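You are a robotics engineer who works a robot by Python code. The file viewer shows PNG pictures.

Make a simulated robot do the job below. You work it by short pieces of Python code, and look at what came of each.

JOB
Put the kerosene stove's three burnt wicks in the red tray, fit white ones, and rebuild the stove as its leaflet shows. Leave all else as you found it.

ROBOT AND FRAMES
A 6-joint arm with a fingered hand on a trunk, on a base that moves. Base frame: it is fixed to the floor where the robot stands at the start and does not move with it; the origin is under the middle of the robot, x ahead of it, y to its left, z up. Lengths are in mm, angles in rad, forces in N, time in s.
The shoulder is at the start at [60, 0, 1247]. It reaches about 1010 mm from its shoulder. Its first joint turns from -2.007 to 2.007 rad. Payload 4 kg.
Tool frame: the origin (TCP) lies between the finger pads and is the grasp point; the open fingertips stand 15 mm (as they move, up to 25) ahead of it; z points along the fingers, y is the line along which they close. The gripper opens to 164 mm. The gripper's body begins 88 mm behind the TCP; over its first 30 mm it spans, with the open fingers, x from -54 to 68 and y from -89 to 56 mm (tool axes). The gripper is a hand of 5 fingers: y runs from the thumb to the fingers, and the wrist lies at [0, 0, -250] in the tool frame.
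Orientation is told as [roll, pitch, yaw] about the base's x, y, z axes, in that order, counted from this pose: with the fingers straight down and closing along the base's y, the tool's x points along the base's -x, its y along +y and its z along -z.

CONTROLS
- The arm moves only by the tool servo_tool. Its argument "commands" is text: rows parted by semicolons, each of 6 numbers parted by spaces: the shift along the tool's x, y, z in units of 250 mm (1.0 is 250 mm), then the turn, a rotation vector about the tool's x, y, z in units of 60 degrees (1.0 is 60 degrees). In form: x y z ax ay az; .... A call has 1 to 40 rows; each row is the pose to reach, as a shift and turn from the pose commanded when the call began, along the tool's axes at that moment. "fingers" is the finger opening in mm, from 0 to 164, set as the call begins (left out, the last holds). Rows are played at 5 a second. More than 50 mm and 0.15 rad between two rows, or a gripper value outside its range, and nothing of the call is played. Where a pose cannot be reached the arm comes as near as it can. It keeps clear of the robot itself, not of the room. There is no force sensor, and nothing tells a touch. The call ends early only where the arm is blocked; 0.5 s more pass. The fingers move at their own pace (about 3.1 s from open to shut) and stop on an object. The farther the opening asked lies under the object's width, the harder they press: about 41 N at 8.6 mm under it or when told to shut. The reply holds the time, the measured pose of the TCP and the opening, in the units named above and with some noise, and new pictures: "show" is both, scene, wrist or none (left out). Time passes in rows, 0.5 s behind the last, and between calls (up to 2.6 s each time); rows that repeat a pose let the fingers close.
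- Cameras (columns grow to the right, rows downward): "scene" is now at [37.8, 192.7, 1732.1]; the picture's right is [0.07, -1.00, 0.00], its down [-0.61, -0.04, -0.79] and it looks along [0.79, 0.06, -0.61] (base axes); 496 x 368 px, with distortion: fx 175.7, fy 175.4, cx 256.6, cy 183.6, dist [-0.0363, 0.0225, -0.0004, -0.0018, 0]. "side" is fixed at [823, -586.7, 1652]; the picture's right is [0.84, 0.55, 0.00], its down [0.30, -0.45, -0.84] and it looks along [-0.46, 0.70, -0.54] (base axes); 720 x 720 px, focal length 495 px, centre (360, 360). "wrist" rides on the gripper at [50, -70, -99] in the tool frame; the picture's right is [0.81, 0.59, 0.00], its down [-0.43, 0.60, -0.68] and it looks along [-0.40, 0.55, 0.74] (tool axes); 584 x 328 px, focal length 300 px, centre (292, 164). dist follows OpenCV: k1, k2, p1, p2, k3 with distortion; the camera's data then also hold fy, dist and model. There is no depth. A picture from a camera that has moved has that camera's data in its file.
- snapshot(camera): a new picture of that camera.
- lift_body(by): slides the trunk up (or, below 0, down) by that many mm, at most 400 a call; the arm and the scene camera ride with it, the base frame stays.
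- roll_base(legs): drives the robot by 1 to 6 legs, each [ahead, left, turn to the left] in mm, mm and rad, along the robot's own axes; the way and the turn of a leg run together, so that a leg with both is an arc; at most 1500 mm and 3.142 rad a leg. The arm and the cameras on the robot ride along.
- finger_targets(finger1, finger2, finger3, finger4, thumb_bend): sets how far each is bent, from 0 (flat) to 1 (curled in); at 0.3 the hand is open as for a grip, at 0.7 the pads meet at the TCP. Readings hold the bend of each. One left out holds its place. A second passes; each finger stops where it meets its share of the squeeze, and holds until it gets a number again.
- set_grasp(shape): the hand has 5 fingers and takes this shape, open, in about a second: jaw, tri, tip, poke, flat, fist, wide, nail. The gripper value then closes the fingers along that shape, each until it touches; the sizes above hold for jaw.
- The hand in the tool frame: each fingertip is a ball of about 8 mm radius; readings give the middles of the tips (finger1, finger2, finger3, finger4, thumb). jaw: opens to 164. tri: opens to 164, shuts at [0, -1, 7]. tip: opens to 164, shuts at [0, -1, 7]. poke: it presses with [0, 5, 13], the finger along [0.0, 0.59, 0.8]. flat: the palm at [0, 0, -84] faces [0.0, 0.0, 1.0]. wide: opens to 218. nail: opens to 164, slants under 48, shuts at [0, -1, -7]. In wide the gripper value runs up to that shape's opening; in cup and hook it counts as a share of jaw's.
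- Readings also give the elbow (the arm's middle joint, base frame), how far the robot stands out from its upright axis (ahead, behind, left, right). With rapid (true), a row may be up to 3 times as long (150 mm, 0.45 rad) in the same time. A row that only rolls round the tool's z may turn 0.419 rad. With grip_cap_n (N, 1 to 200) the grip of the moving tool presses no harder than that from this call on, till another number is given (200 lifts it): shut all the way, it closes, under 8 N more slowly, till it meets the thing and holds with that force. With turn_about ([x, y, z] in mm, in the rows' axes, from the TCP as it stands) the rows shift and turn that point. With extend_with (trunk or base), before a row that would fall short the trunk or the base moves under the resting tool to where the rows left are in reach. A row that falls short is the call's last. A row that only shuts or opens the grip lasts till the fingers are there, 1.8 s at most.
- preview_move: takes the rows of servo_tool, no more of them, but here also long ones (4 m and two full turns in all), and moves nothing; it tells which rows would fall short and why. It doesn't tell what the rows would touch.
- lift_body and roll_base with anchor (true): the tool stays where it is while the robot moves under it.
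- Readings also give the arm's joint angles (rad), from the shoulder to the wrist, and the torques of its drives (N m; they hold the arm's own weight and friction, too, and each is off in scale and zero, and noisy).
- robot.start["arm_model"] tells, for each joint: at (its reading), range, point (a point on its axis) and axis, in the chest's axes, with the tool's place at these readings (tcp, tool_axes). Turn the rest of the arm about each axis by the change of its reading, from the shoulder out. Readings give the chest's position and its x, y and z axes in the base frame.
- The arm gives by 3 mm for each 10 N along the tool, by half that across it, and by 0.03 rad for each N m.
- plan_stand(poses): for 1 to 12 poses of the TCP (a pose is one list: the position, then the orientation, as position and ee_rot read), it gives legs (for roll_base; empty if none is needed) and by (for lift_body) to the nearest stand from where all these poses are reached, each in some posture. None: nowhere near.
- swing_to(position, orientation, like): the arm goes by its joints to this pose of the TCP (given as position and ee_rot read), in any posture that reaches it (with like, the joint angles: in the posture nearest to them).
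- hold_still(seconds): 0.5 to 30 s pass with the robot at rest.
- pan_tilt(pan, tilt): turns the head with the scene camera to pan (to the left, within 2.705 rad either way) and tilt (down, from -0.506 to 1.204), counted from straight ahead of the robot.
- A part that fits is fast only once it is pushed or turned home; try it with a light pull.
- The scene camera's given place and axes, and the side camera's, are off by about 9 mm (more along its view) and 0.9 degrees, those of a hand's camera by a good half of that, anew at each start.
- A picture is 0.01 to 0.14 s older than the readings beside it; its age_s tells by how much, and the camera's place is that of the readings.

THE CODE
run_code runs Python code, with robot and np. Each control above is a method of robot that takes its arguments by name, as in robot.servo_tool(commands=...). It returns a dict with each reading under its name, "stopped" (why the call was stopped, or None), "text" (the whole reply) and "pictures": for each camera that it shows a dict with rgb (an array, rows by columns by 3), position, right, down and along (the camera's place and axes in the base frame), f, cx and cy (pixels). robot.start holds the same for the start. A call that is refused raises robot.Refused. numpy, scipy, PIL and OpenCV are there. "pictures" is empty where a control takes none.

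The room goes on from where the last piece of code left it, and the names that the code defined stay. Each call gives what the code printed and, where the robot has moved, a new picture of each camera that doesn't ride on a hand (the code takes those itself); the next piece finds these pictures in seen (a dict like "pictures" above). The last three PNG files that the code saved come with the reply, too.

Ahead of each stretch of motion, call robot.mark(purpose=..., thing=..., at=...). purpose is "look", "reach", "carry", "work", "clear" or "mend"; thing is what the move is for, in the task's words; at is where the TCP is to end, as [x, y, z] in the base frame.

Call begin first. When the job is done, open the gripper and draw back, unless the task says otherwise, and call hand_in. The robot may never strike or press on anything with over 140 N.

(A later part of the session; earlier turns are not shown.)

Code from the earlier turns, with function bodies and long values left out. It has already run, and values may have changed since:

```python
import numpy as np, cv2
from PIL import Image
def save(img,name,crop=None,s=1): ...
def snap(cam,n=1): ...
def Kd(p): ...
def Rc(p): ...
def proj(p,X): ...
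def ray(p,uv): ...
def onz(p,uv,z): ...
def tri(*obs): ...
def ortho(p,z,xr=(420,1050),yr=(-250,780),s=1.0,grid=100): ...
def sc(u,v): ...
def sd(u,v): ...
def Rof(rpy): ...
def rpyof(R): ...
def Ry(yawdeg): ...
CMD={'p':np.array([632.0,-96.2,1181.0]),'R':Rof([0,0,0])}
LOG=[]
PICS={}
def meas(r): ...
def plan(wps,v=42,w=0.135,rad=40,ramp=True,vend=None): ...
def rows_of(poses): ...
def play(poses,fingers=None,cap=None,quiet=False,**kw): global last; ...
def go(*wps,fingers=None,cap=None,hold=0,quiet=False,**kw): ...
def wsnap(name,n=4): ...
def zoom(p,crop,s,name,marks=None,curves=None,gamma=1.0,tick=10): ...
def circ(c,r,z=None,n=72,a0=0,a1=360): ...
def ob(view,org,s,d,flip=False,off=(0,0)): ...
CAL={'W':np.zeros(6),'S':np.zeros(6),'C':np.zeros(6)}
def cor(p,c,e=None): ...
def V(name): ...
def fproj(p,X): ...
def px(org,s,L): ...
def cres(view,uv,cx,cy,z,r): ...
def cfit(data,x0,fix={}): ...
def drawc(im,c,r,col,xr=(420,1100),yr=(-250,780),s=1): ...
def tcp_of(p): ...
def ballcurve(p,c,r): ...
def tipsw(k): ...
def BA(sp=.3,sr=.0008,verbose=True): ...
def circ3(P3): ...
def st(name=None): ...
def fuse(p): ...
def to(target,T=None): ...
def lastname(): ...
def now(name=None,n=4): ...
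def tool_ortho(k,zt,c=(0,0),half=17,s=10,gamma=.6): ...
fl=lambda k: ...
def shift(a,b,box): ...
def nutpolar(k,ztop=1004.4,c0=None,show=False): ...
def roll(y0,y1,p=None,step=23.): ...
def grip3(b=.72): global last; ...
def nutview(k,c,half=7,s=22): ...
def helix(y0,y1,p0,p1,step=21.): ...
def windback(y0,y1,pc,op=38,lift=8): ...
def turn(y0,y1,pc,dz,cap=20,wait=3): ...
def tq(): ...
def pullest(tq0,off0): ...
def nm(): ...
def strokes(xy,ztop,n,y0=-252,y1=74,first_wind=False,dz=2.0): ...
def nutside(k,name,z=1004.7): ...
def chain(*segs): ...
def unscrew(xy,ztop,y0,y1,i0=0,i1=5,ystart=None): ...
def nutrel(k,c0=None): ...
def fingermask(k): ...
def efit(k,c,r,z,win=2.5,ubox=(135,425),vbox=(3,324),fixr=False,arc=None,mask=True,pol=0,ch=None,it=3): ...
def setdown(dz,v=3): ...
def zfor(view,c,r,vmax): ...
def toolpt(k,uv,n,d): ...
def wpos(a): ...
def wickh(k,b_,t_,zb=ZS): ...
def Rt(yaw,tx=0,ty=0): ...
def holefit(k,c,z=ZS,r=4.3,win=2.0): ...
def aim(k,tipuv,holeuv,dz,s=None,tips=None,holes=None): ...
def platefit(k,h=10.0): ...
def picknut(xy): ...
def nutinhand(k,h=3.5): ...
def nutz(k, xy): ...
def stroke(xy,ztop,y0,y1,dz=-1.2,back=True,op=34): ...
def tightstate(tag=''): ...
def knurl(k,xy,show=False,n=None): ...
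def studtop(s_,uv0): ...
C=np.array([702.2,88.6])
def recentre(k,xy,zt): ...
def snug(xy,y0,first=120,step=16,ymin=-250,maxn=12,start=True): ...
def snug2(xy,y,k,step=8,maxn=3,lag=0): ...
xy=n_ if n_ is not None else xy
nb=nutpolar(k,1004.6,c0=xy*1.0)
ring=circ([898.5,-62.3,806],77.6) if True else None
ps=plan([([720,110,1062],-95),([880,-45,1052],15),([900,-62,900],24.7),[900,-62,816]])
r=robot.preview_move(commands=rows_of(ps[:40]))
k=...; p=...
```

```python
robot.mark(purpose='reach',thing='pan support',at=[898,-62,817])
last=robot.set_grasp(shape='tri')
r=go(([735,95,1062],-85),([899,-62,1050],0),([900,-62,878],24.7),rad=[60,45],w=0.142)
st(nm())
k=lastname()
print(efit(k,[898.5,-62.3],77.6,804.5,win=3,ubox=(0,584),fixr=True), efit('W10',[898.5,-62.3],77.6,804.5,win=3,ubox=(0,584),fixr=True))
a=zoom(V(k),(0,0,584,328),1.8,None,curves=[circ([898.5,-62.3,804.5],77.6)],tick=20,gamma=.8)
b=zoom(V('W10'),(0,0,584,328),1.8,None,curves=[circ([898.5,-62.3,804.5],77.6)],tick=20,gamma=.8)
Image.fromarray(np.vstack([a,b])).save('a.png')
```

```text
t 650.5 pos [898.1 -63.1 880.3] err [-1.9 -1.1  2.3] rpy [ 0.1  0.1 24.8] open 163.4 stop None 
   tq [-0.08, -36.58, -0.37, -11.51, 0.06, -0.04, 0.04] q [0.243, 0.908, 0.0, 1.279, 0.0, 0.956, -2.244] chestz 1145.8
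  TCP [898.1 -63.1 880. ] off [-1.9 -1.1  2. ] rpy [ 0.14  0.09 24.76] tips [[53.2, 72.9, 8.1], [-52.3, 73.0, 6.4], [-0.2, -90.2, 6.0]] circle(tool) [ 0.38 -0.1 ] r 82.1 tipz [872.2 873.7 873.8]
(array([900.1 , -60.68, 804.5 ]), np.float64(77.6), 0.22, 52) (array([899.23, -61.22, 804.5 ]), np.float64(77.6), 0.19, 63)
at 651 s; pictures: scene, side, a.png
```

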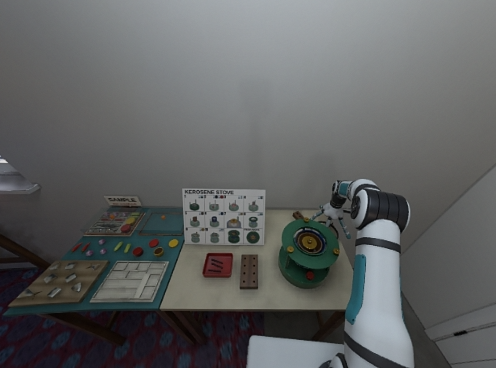

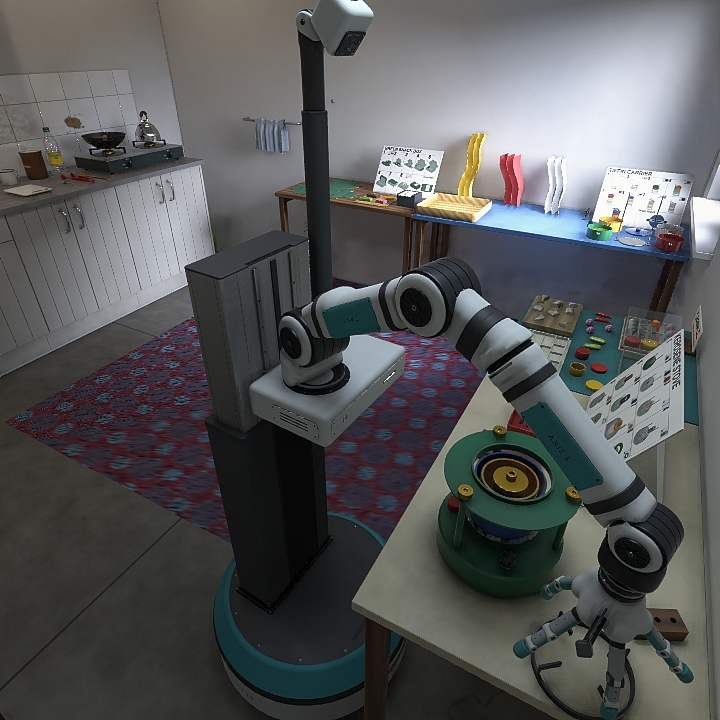

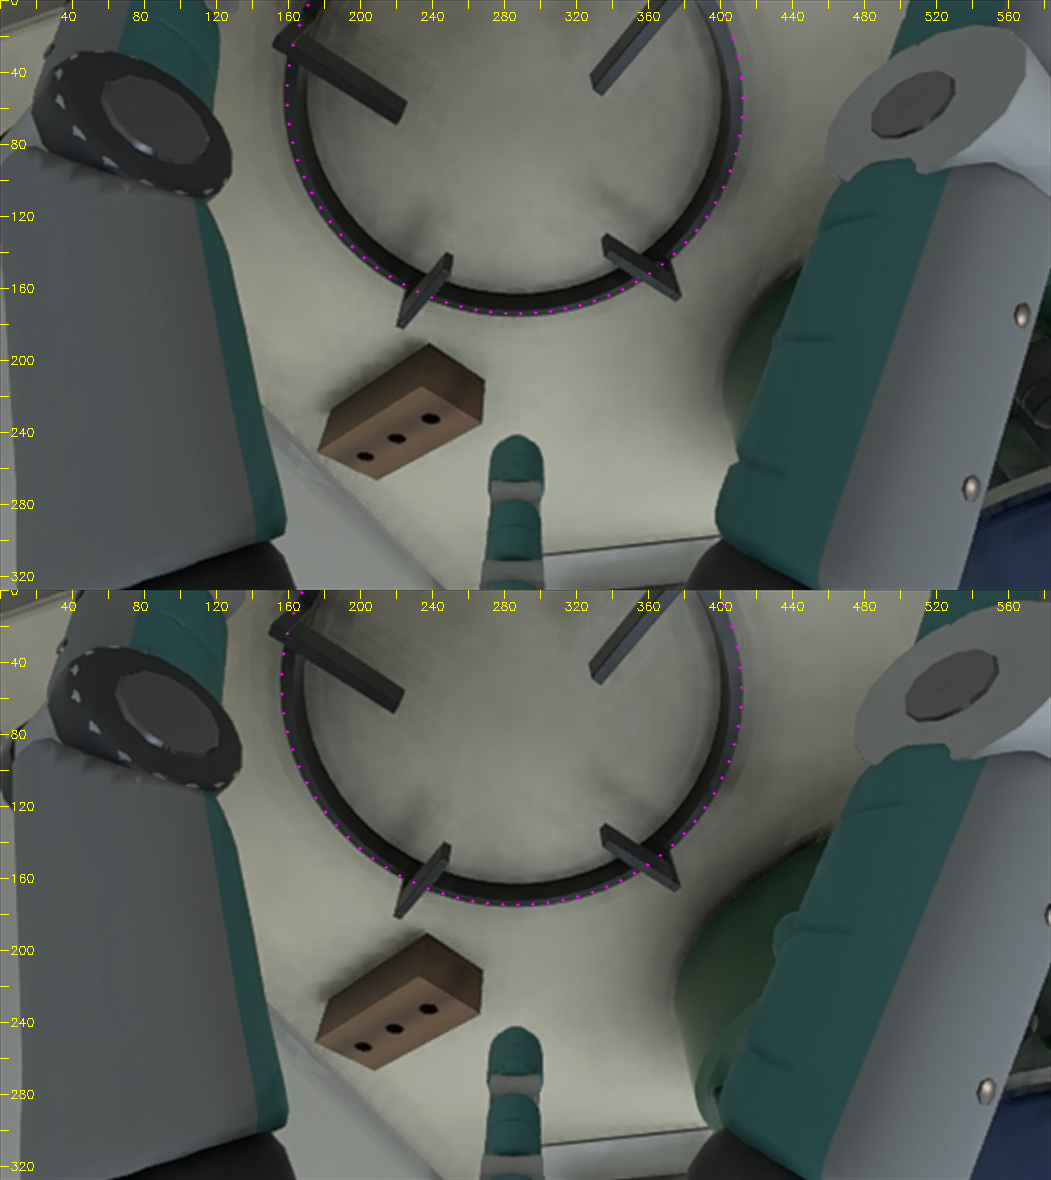

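```python
for kk in ['W9','W10',k]:
    print(kk,PICS[kk]['T'].round(1))
    for z in [803,804.5,806]:
        for r_ in [77.6]:
            try: print('  ',z,efit(kk,[898.5,-62.3],r_,z,win=2.5,ubox=(100,460),fixr=False,mask=False),efit(kk,[898.5,-62.3],r_,z,win=2.5,ubox=(100,460),fixr=True,mask=False))
            except Exception as e: print(e)
ims=[zoom(V(kk),(0,0,584,328),1.2,None,tick=20,gamma=.8) for kk in ['W6','W7','W8','W9']]
Image.fromarray(np.vstack([np.hstack(ims[:2]),np.hstack(ims[2:])])).save('a.png')
for kk in ['W5','W6','W7','W8','W9']: print(kk,PICS[kk].get('T'))
for c_,r_ in LOG[:14]: print(c_[0].round(1),r_['position'],r_['opening'],r_['shape'],r_['fingertips'])
```

```text
W9 [897.9 -62.5 816.1]
   803 (array([898.21, -59.82, 803.  ]), np.float64(78.41), 0.22, 52) (array([898.44, -61.28, 803.  ]), np.float64(77.6), 0.27, 33)
   804.5 (array([897.59, -60.67, 804.5 ]), np.float64(77.35), 0.25, 63) (array([898.09, -61.11, 804.5 ]), np.float64(77.6), 0.25, 56)
   806 (array([898.64, -60.35, 806.  ]), np.float64(78.54), 0.14, 57) (array([899.36, -61.83, 806.  ]), np.float64(77.6), 0.28, 41)
W10 [897.1 -62.  878.5]
   803 (array([898.79, -60.77, 803.  ]), np.float64(78.91), 0.11, 113) (array([900.18, -60.81, 803.  ]), np.float64(77.6), 0.14, 41)
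   804.5 (array([898.6 , -61.55, 804.5 ]), np.float64(78.23), 0.11, 113) (array([899.24, -61.28, 804.5 ]), np.float64(77.6), 0.18, 61)
   806 (array([898.4 , -62.34, 806.  ]), np.float64(77.55), 0.11, 113) (array([898.38, -62.38, 806.  ]), np.float64(77.6), 0.12, 113)
W241 [898.1 -63.1 880. ]
   803 (array([899.41, -60.5 , 803.  ]), np.float64(79.24), 0.11, 115) (array([897.69, -60.1 , 803.  ]), np.float64(77.6), 0.15, 41)
   804.5 (array([899.23, -61.29, 804.5 ]), np.float64(78.56), 0.11, 116) (array([900.2 , -60.94, 804.5 ]), np.float64(77.6), 0.2, 53)
   806 (array([899.04, -62.08, 806.  ]), np.float64(77.88), 0.11, 115) (array([899.13, -61.76, 806.  ]), np.float64(77.6), 0.2, 108)
W5 [ 721.705  106.907 1087.331]
W6 [ 724.682  105.583 1012.557]
W7 [ 723.884  106.128 1010.169]
W8 [ 723.575  106.182 1024.222]
W9 [897.922 -62.527 816.071]
[ 660.  110. 1120.] [659.7, 110.1, 1119.7] 164.0 jaw [[84.9, -28.5, 7.1], [53.6, 73.2, 6.8], [-52.4, 73.0, 6.9], [-85.4, -28.1, 6.9], [0.5, -90.2, 7.2]]
[ 745.  410. 1035.] [744.1, 408.3, 1034.4] 164.0 jaw [[84.9, -28.5, 7.1], [53.6, 73.2, 6.8], [-52.4, 73.0, 6.9], [-85.4, -28.1, 6.9], [0.5, -90.2, 7.2]]
[ 733.  590. 1035.] [732.9, 590.7, 1033.0] 164.0 jaw [[84.9, -28.5, 7.1], [53.6, 73.2, 6.8], [-52.4, 73.0, 6.9], [-85.4, -28.1, 6.9], [0.5, -90.2, 7.2]]
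[ 723.  107. 1085.] [721.5, 106.7, 1087.0] 163.8 tri [[112.8, -35.8, -10.9], [53.6, 73.2, 6.8], [-52.4, 73.0, 6.9], [-113.1, -35.8, -11.0], [0.5, -90.2, 7.2]]
[ 726.   106.5 1012. ] [724.6, 106.8, 1012.7] 163.8 tri [[112.8, -35.8, -10.9], [53.6, 73.2, 6.8], [-52.4, 73.0, 6.9], [-113.1, -35.8, -11.0], [0.5, -90.2, 7.2]]
[ 726.  107. 1009.] [723.9, 105.6, 1009.5] 145.9 tri [[100.4, -33.2, -0.9], [45.9, 63.4, 7.4], [-46.2, 62.5, 7.7], [-103.0, -33.6, -2.2], [-0.2, -77.1, 7.9]]
[ 725.5  107.  1023. ] [724.0, 106.1, 1024.3] 148.4 tri [[95.8, -31.0, 3.1], [46.0, 63.6, 7.5], [-47.1, 64.3, 7.9], [-100.0, -32.6, -0.1], [0.5, -77.4, 8.0]]
[900. -62. 813.] [897.9, -63.0, 816.4] 148.3 tri [[95.8, -31.0, 3.1], [47.2, 62.3, 8.5], [-46.3, 63.2, 7.9], [-100.0, -32.6, -0.1], [0.5, -77.4, 8.0]]
[900. -62. 878.] [897.4, -63.4, 878.8] 163.0 tri [[112.6, -36.3, -10.8], [52.8, 73.0, 6.7], [-52.3, 72.7, 6.3], [-112.6, -36.3, -10.8], [0.1, -90.4, 7.1]]
[ 831.5  103.  1055. ] [830.1, 103.8, 1055.1] 43.1 tri [[112.6, -36.3, -10.8], [17.0, 23.5, 5.5], [-17.0, 23.3, 5.9], [-112.6, -36.3, -10.8], [-0.6, -28.9, 6.4]]
[ 832.   101.  1008.2] [831.8, 102.1, 1009.4] 42.5 tri [[112.8, -37.0, -11.6], [17.0, 23.5, 5.5], [-17.2, 22.6, 7.2], [-112.6, -36.3, -10.8], [-0.6, -28.9, 6.4]]
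[ 831.6  100.5 1006.7] [830.5, 100.9, 1007.7] 27.0 tri [[96.0, -30.9, 1.0], [11.2, 14.4, 5.3], [-12.8, 15.5, 5.8], [-96.9, -31.6, 1.7], [0.4, -17.1, 3.3]]
[ 831.6  100.5 1010.7] [830.2, 101.2, 1008.2] 25.8 tri [[90.5, -30.2, 4.1], [10.5, 15.4, 5.4], [-13.6, 16.2, 6.8], [-89.0, -29.2, 5.2], [0.4, -17.1, 3.3]]
[ 831.6  100.5 1008.7] [831.5, 99.1, 1009.2] 98.4 fingers [[111.3, -35.6, -10.1], [8.5, 16.9, 5.0], [-19.2, 10.9, 5.5], [-109.2, -34.9, -9.0], [0.6, -14.9, 4.5]]
at 651 s; pictures: a.png
```

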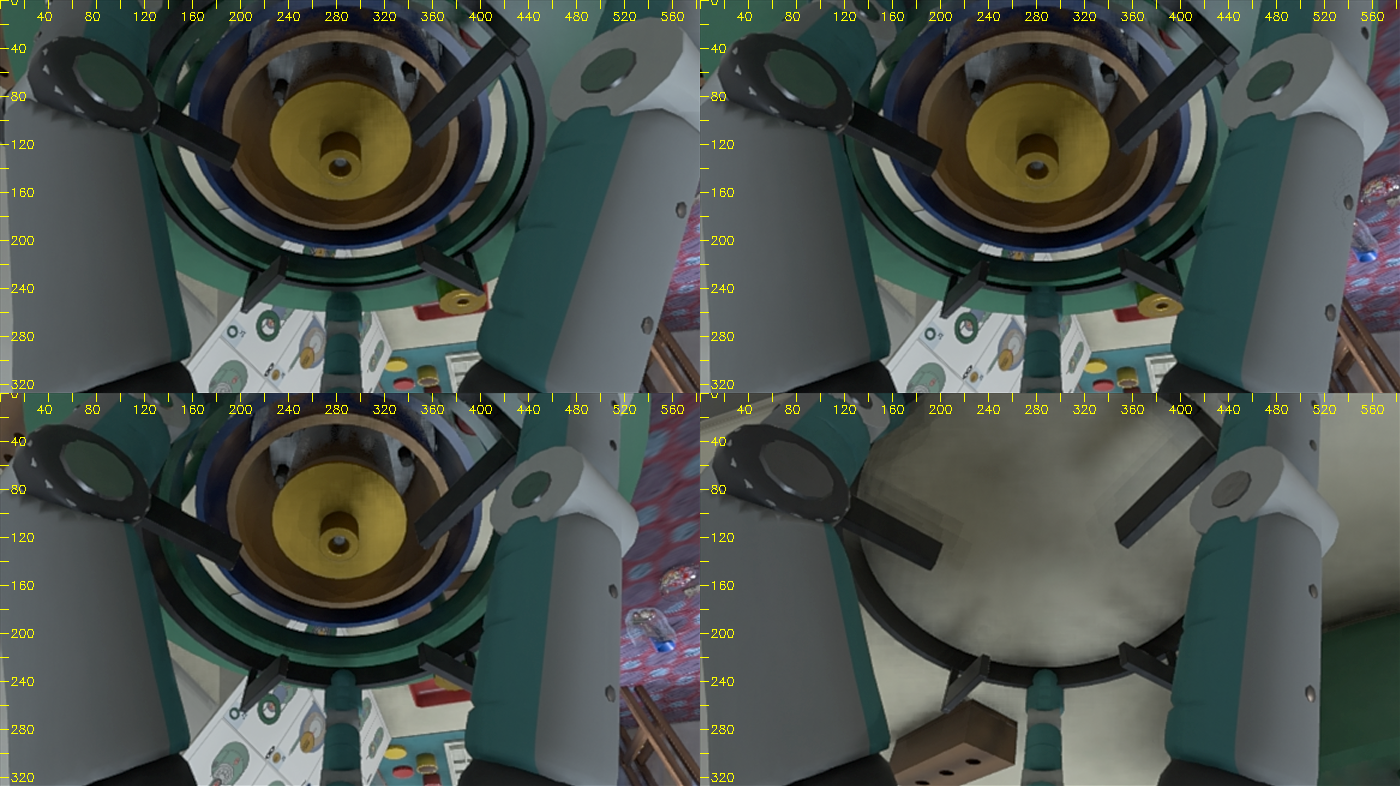

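```python
tq0=last['joint torques']
r=go(list(to([898.7,-62.2,817.3])),v=28)
st(nm());k=lastname()
print(efit(k,[898.5,-62.3],77.6,806,win=2.5,ubox=(100,460),fixr=True,mask=False))
zoom(V(k),(0,0,584,328),1.8,'a.png',curves=[circ([899,-62.1,806],77.6)],tick=20,gamma=.8)
```

```text
t 651.7 pos [899.8 -60.8 815.7] err [-0.813  0.253  0.433] rpy [ 0.1  0.2 24.8] open 163.4 stop None 
   tq [0.2, -38.15, -0.62, -11.05, 0.04, -0.22, 0.05] q [0.239, 1.021, 0.0, 1.25, 0.0, 0.873, -2.243] chestz 1145.8
  TCP [898.9 -61.1 815.4] off [-1.7 -0.1  0.1] rpy [ 0.14  0.15 24.78] tips [[53.2, 72.9, 8.1], [-52.3, 73.0, 6.4], [-0.2, -90.2, 6.0]] circle(tool) [ 0.38 -0.1 ] r 82.1 tipz [807.6 809.  809.2]
(array([898.59, -61.07, 806.  ]), np.float64(77.6), 0.18, 65)
at 652 s; pictures: scene, side, a.png
```

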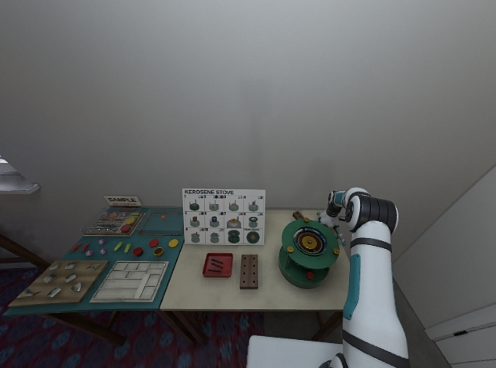

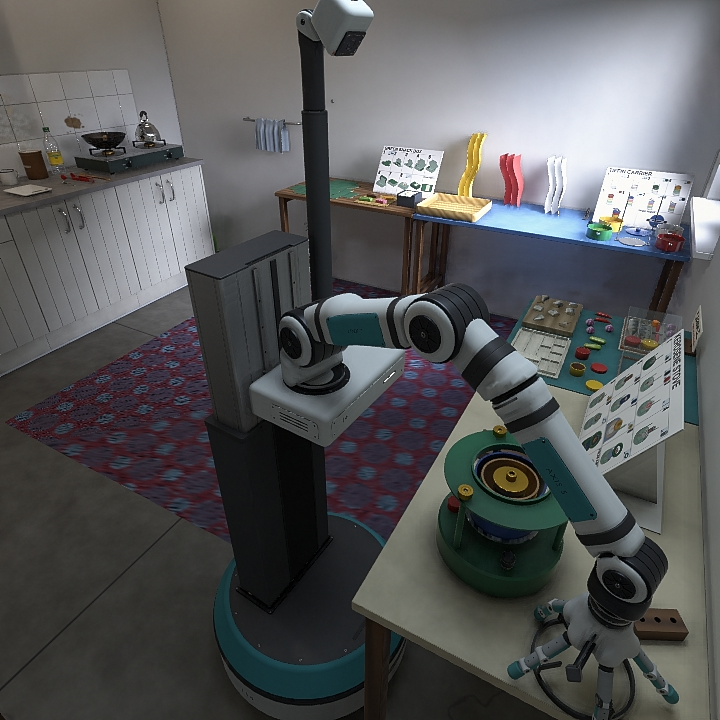

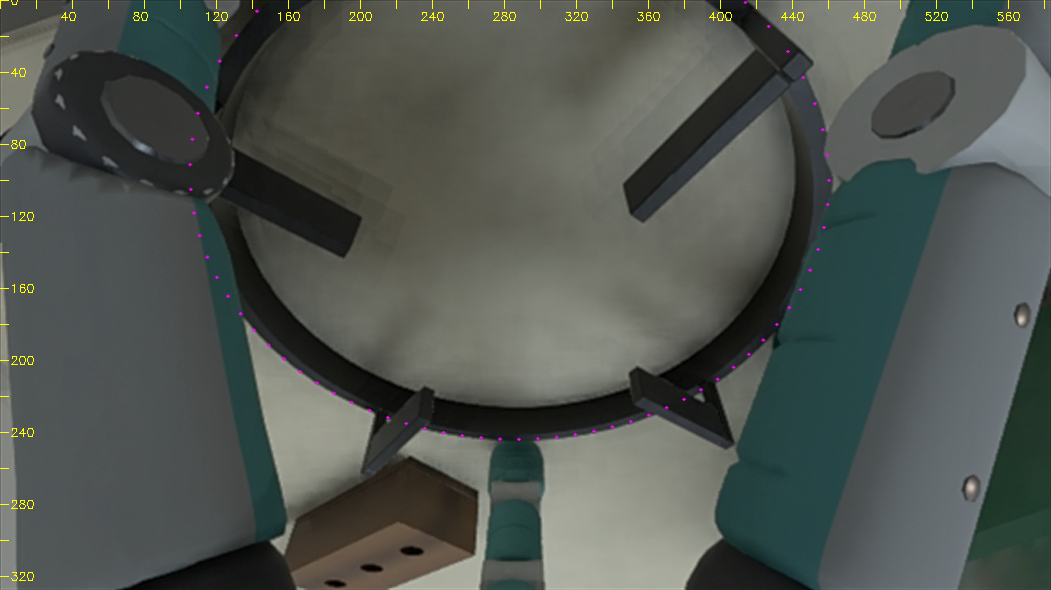

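```python
p=CMD['p']+[0,-0.4,1.5]
r=play([(p,CMD['R'])]*4,fingers=138,cap=15)
st(nm());k1=lastname()
robot.mark(purpose='carry',thing='pan support',at=[702,89,1010])
r=go(list(CMD['p']+[0,0,22]),v=12)
st(nm());k=lastname()
a=zoom(V(k1),(0,0,584,328),1.8,None,tick=20,gamma=.8);b=zoom(V(k),(0,0,584,328),1.8,None,tick=20,gamma=.8)
Image.fromarray(np.vstack([a,b])).save('a.png')
PICS['S201']=snap('side',3);zoom(V('S201'),(470,560,720,720),4,'b.png',tick=20,gamma=.8)
```

```text
t 652.9 pos [899.7 -61.3 816.9] err [-0.913  0.153  0.133] rpy [ 0.  -0.1 24.8] open 150.0 stop None 
   tq [-0.26, -37.01, -0.61, -10.1, 0.17, -0.05, 0.06] q [0.239, 1.016, 0.0, 1.253, 0.0, 0.871, -2.243] chestz 1145.8
  TCP [899.2 -61.6 817.5] off [-1.4 -0.1  0.8] rpy [ 0.07 -0.04 24.79] tips [[48.3, 66.7, 6.8], [-48.3, 65.0, 8.3], [-0.2, -80.7, 7.1]] circle(tool) [1.15 0.54] r 73.25 tipz [810.8 809.4 810.3]
t 653.8 pos [896.6 -61.2 837.8] err [-4.013  0.253 -0.967] rpy [ 0.1  0.1 24.8] open 149.4 stop None 
   tq [0.2, -37.31, -0.42, -12.83, 0.06, -0.1, -0.02] q [0.239, 0.974, 0.0, 1.272, 0.0, 0.897, -2.243] chestz 1145.8
  TCP [896.7 -61.3 838.1] off [-3.9  0.1 -0.7] rpy [ 0.11  0.11 24.79] tips [[47.9, 67.0, 7.5], [-47.9, 65.2, 8.4], [-0.2, -80.7, 7.1]] circle(tool) [1.23 0.52] r 73.23 tipz [830.8 829.7 830.8]
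at 654 s; pictures: scene, side, a.png, b.png
```

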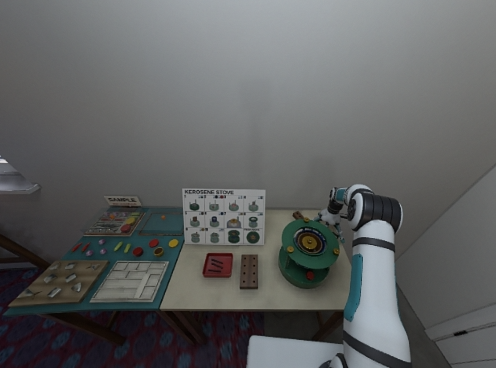

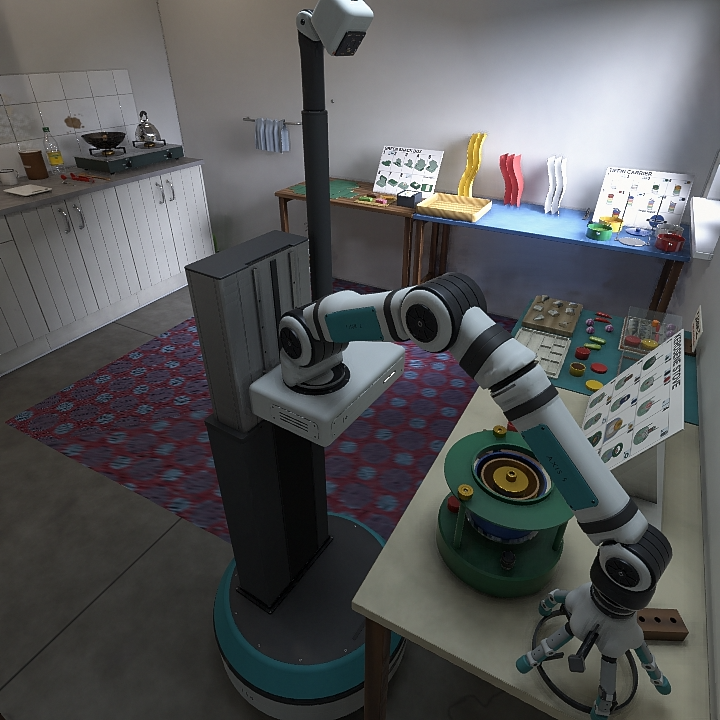

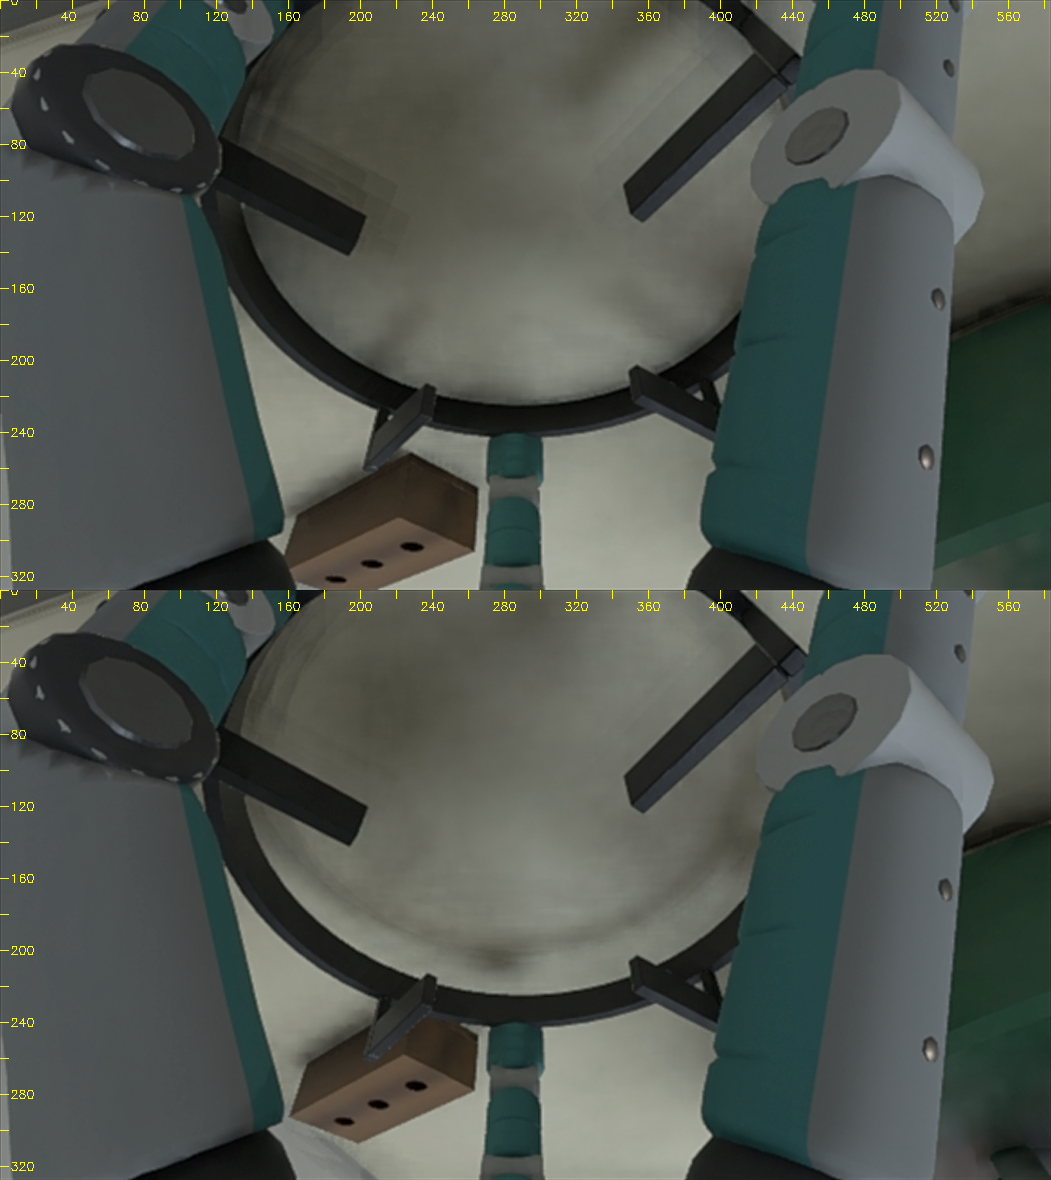

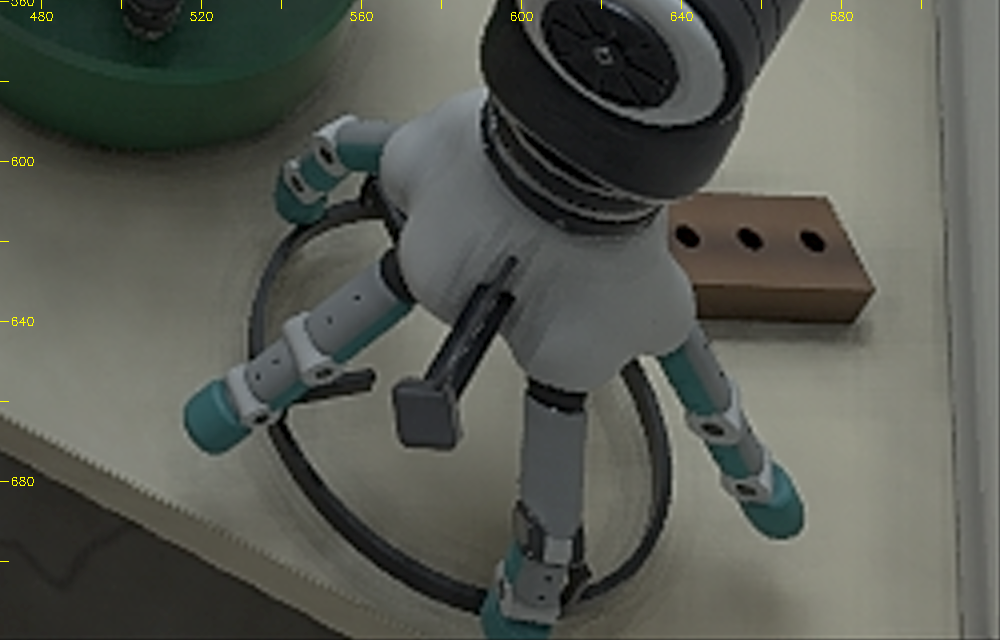

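```python
print(last['fingertips'],last['bend'])
T=PICS[k]['T'];Rm=PICS[k]['Rm']
for dz in [-10,-11.5,-13]:
    c_=efit(k,T[:2],77.6,T[2]+dz,win=2.5,ubox=(100,460),fixr=True,mask=False)
    ci=efit(k,T[:2],73.4,T[2]+dz-9,win=2.5,ubox=(100,460),fixr=False,mask=False)
    print(dz,c_,(c_[0]-T).round(2),ci,(ci[0]-T).round(2))
tp=np.array(last['fingertips'])
for yaw in [24.7,27.3,30]:
    P=np.array([702.2,88.8,1010.0])+tp@Ry(yaw).T
    print(yaw,[(np.round(np.hypot(*(P[i,:2]-n)),1),P[i,2].round(1)) for i,n in [(3,np.array([806.4,91.0])),(0,np.array([652,-4.2])),(1,np.array([646.4,177.5]))]])
```

```text
[[98.4, -32.3, 0.6], [47.9, 67.0, 7.5], [-47.9, 65.2, 8.4], [-100.9, -32.5, -1.3], [-0.2, -80.7, 7.1]] [0.17, 0.34, 0.34, 0.16, 0.34]
-10 (array([894.77, -61.77, 828.07]), np.float64(77.6), 0.11, 55) [ -1.96  -0.46 -10.  ] (array([896.68, -63.41, 819.07]), np.float64(73.0), 0.22, 42) [ -0.05  -2.1  -19.  ]
-11.5 (array([895.8 , -59.46, 826.57]), np.float64(77.6), 0.2, 56) [ -0.93   1.85 -11.5 ] (array([895.14, -62.19, 817.57]), np.float64(72.57), 0.14, 104) [ -1.59  -0.88 -20.5 ]
-13 (array([897.44, -60.57, 825.07]), np.float64(77.6), 0.23, 53) [  0.71   0.74 -13.  ] (array([895.38, -61.07, 816.07]), np.float64(73.49), 0.14, 104) [ -1.35   0.24 -22.  ]
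24.7 [(np.float64(10.5), np.float64(1011.3)), (np.float64(34.2), np.float64(1009.4)), (np.float64(50.4), np.float64(1002.5))]
27.3 [(np.float64(15.2), np.float64(1011.3)), (np.float64(29.5), np.float64(1009.4)), (np.float64(54.0), np.float64(1002.5))]
30 [(np.float64(20.1), np.float64(1011.3)), (np.float64(24.6), np.float64(1009.4)), (np.float64(57.9), np.float64(1002.5))]
at 654 s; pictures: none, as the robot has not moved
```

```python
r=go([900,-61,1056],([705.2,88.6,1056],27.3),[705.2,88.6,1030],rad=[38,22],v=[34,34,18])
st(nm());k=lastname();T=PICS[k]['T']
print(efit(k,T[:2]+[-1.3,.2],73.4,T[2]-22,win=1.5,ubox=(100,460),fixr=True,mask=False))
zoom(V(k),(60,0,520,328),2.4,'a.png',curves=[circ([702.2,88.8,999.5],72),circ([T[0]-1.3,T[1]+.2,T[2]-22],73.4)],tick=20,gamma=.7)
zoom(V(k),(60,0,520,328),2.4,'b.png',tick=20,gamma=.7)
```

```text
t 657.4 pos [ 702.8   89.8 1031.3] err [-2.4  1.2  1.3] rpy [ 0.2  0.  27.3] open 151.3 stop None 
   tq [-0.32, -21.22, -0.77, -12.55, 0.15, -0.25, 0.07] q [0.014, 0.154, 0.0, 2.053, 0.003, 0.937, -2.063] chestz 1144.8
  TCP [ 702.5   89.  1031. ] off [-2.7  0.4  1. ] rpy [ 0.15  0.02 27.34] tips [[47.9, 67.0, 7.5], [-48.0, 64.9, 7.4], [-0.2, -80.7, 7.1]] circle(tool) [1.38 0.47] r 73.18 tipz [1023.7 1023.8 1023.7]
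(array([ 701.55,   89.49, 1009.01]), np.float64(73.4), 0.12, 94)
at 657 s; pictures: scene, side, a.png, b.png
```

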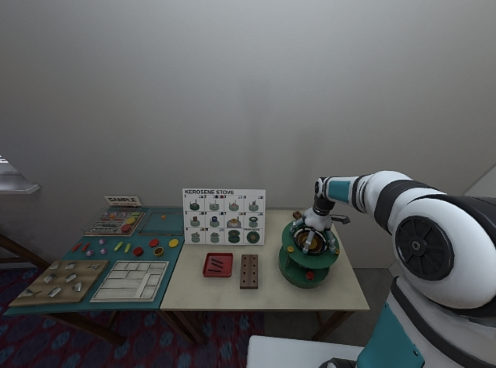

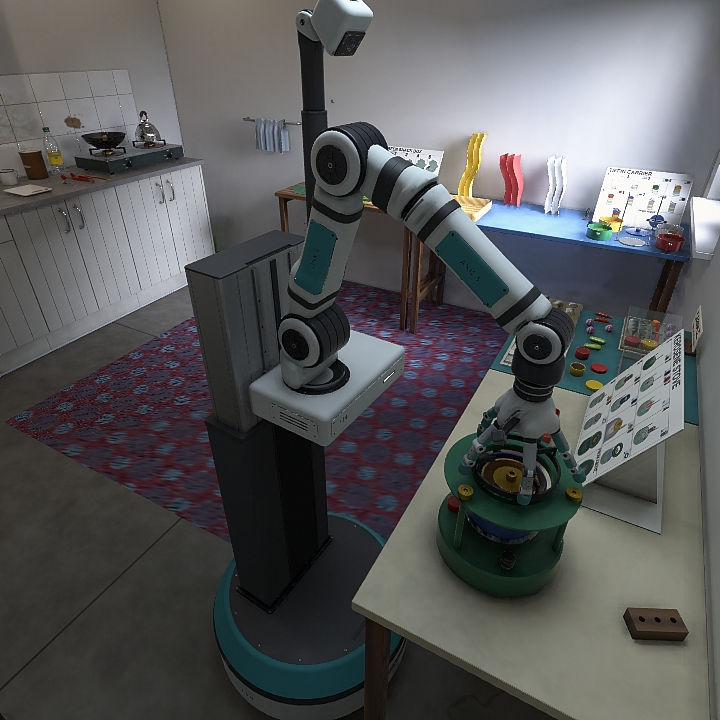

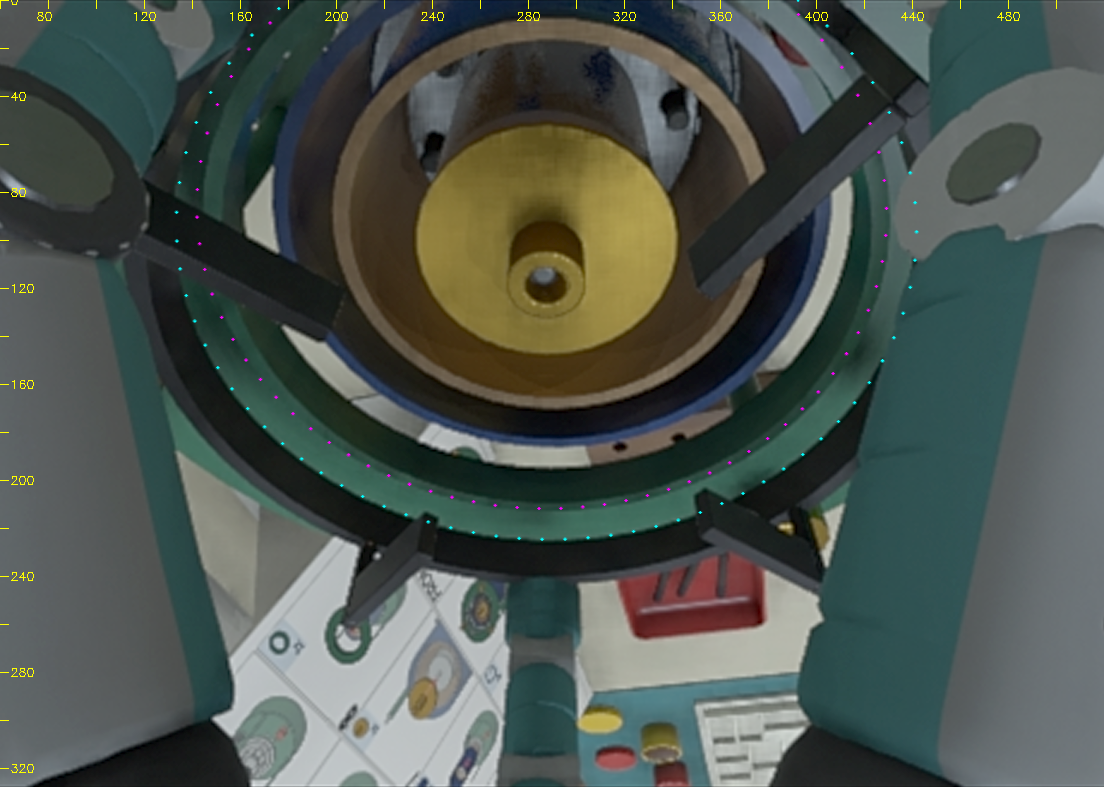

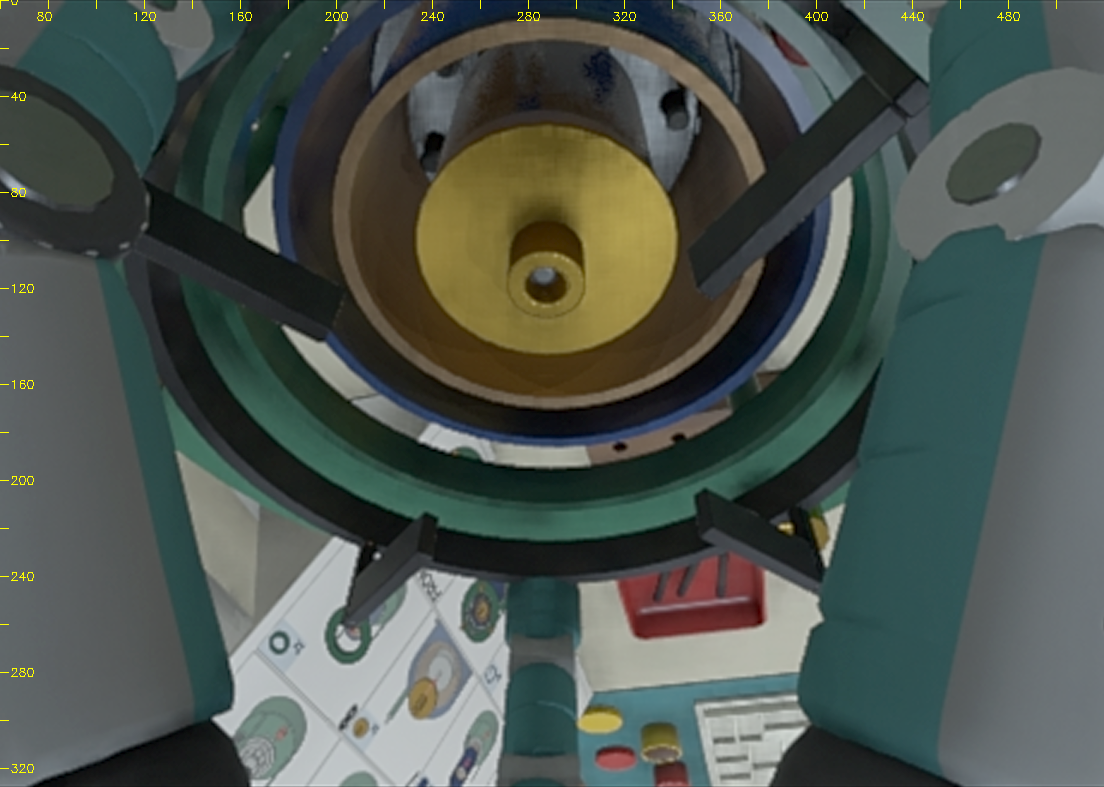

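```python
for r_,z in [(72,999.5),(68.5,999.5),(68,999.5)]:
    print(r_,efit(k,[702.2,88.8],r_,z,win=1.6,ubox=(130,445),fixr=False,mask=False),efit(k,[702.2,88.8],r_,z,win=1.6,ubox=(130,445),fixr=True,mask=False))
for z in [985,986.5,988]:
    print('plate hole',z,efit(k,[702.2,88.8],68.5,z,win=2,ubox=(130,445),fixr=False,mask=False))
print('W7')
for r_,z in [(72,999.5),(68.5,999.5)]:
    print(r_,efit('W8',[724.5,106],r_,z,win=1.8,ubox=(130,445),fixr=False,mask=False))
print(efit('W8',[724.5,106],73.4,1024.2-20.7,win=1.8,ubox=(130,445),fixr=False,mask=False))
```

```text
72 (array([701.41,  89.95, 999.5 ]), np.float64(72.09), 0.11, 109) (array([701.38,  89.96, 999.5 ]), np.float64(72.0), 0.13, 107)
68.5 (array([701.36,  89.97, 999.5 ]), np.float64(68.45), 0.11, 128) (array([701.36,  89.96, 999.5 ]), np.float64(68.5), 0.12, 126)
68 (array([701.36,  89.97, 999.5 ]), np.float64(68.45), 0.11, 128) (array([701.46,  90.57, 999.5 ]), np.float64(68.0), 0.21, 93)
plate hole 985 (array([701.45,  90.52, 985.  ]), np.float64(68.99), 0.12, 91)
plate hole 986.5 (array([701.29,  89.58, 986.5 ]), np.float64(68.26), 0.12, 92)
plate hole 988 (array([701.12,  88.6 , 988.  ]), np.float64(67.55), 0.12, 91)
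W7
72 (array([725.4 , 106.57, 999.5 ]), np.float64(72.32), 0.14, 96)
68.5 (array([725.41, 106.55, 999.5 ]), np.float64(68.69), 0.12, 114)
(array([ 723.97,  108.01, 1003.5 ]), np.float64(73.7), 0.15, 87)
at 657 s; pictures: none, as the robot has not moved
```

```python
r=go(list(to([702.1,89.5,1018.5])),v=6)
st(nm());k=lastname();T=PICS[k]['T']
print('ring',efit(k,T[:2]+[-1,.5],77.6,T[2]-13,win=1.5,ubox=(130,445),fixr=True,mask=False),'collar',efit(k,[701.4,90],68.5,999.5,win=1.5,ubox=(130,445),fixr=True,mask=False))
zoom(V(k),(60,0,520,328),2.4,'a.png',tick=20,gamma=.7)
```

```text
t 658.5 pos [ 702.   89. 1018.] err [-2.825 -0.106  0.508] rpy [ 0.2  0.  27.3] open 151.3 stop None 
   tq [-0.36, -20.87, -0.56, -12.29, 0.07, -0.18, 0.06] q [0.012, 0.173, 0.0, 2.063, 0.003, 0.906, -2.061] chestz 1144.8
  TCP [ 702.1   89.7 1018.1] off [-2.7  0.6  0.6] rpy [ 0.19  0.01 27.29] tips [[47.9, 67.0, 7.5], [-48.0, 64.9, 7.4], [-0.2, -80.7, 7.1]] circle(tool) [1.38 0.47] r 73.18 tipz [1010.9 1010.9 1010.7]
ring (array([ 699.74,   90.65, 1005.12]), np.float64(77.6), 0.21, 47) collar (array([701.22,  89.55, 999.5 ]), np.float64(68.5), 0.18, 86)
at 659 s; pictures: scene, side, a.png
```

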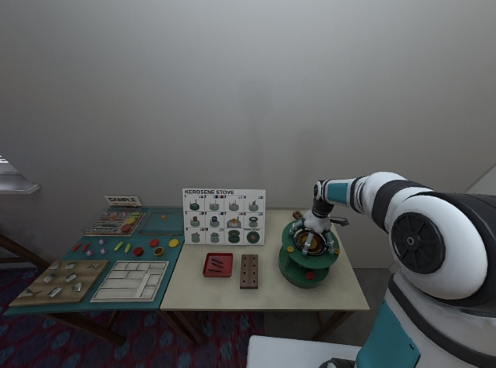

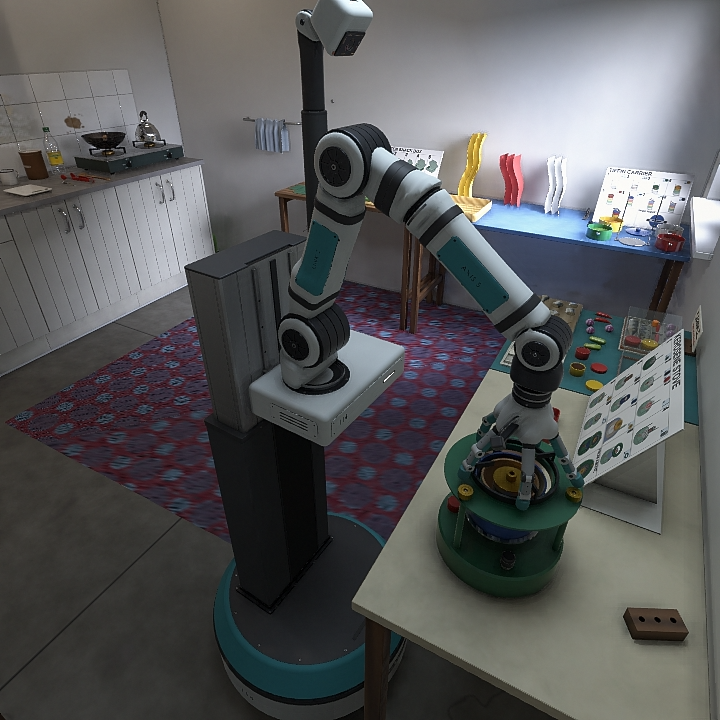

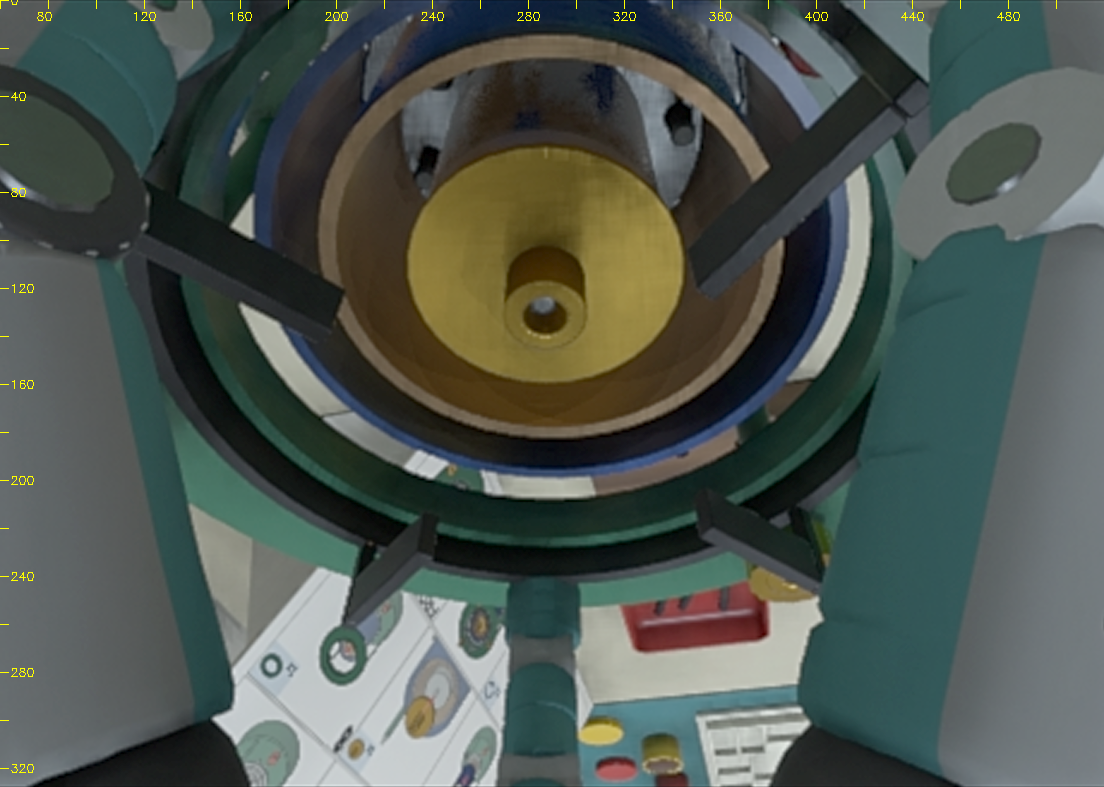

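```python
r=go(list(CMD['p']+[0,0,-7.2]),v=4)
st(nm());k=lastname();T=PICS[k]['T'];print(last['fingertips'])
zoom(V(k),(60,0,520,328),2.4,'a.png',tick=20,gamma=.7)
PICS['S202']=snap('side',4);zoom(V('S202'),(430,400,610,540),6,'b.png',tick=20,gamma=.7)
```

```text
t 659.5 pos [ 703.3   90.2 1012.6] err [-1.525  1.094  2.308] rpy [-0.1 -0.5 27.4] open 151.3 stop None 
   tq [0.53, -18.64, -0.29, -10.4, -0.12, -0.11, 0.1] q [0.012, 0.178, 0.0, 2.07, 0.005, 0.885, -2.065] chestz 1144.8
  TCP [ 703.4   90.1 1012.5] off [-1.5  1.   2.2] rpy [-0.03 -0.46 27.44] tips [[47.9, 67.0, 7.5], [-48.0, 64.9, 7.4], [-0.2, -80.7, 7.1]] circle(tool) [1.38 0.47] r 73.18 tipz [1004.6 1005.5 1005.4]
[[89.0, -28.5, 5.4], [47.9, 67.0, 7.5], [-48.0, 64.9, 7.4], [-100.0, -32.5, -0.4], [-0.2, -80.7, 7.1]]
at 660 s; pictures: scene, side, a.png, b.png
```

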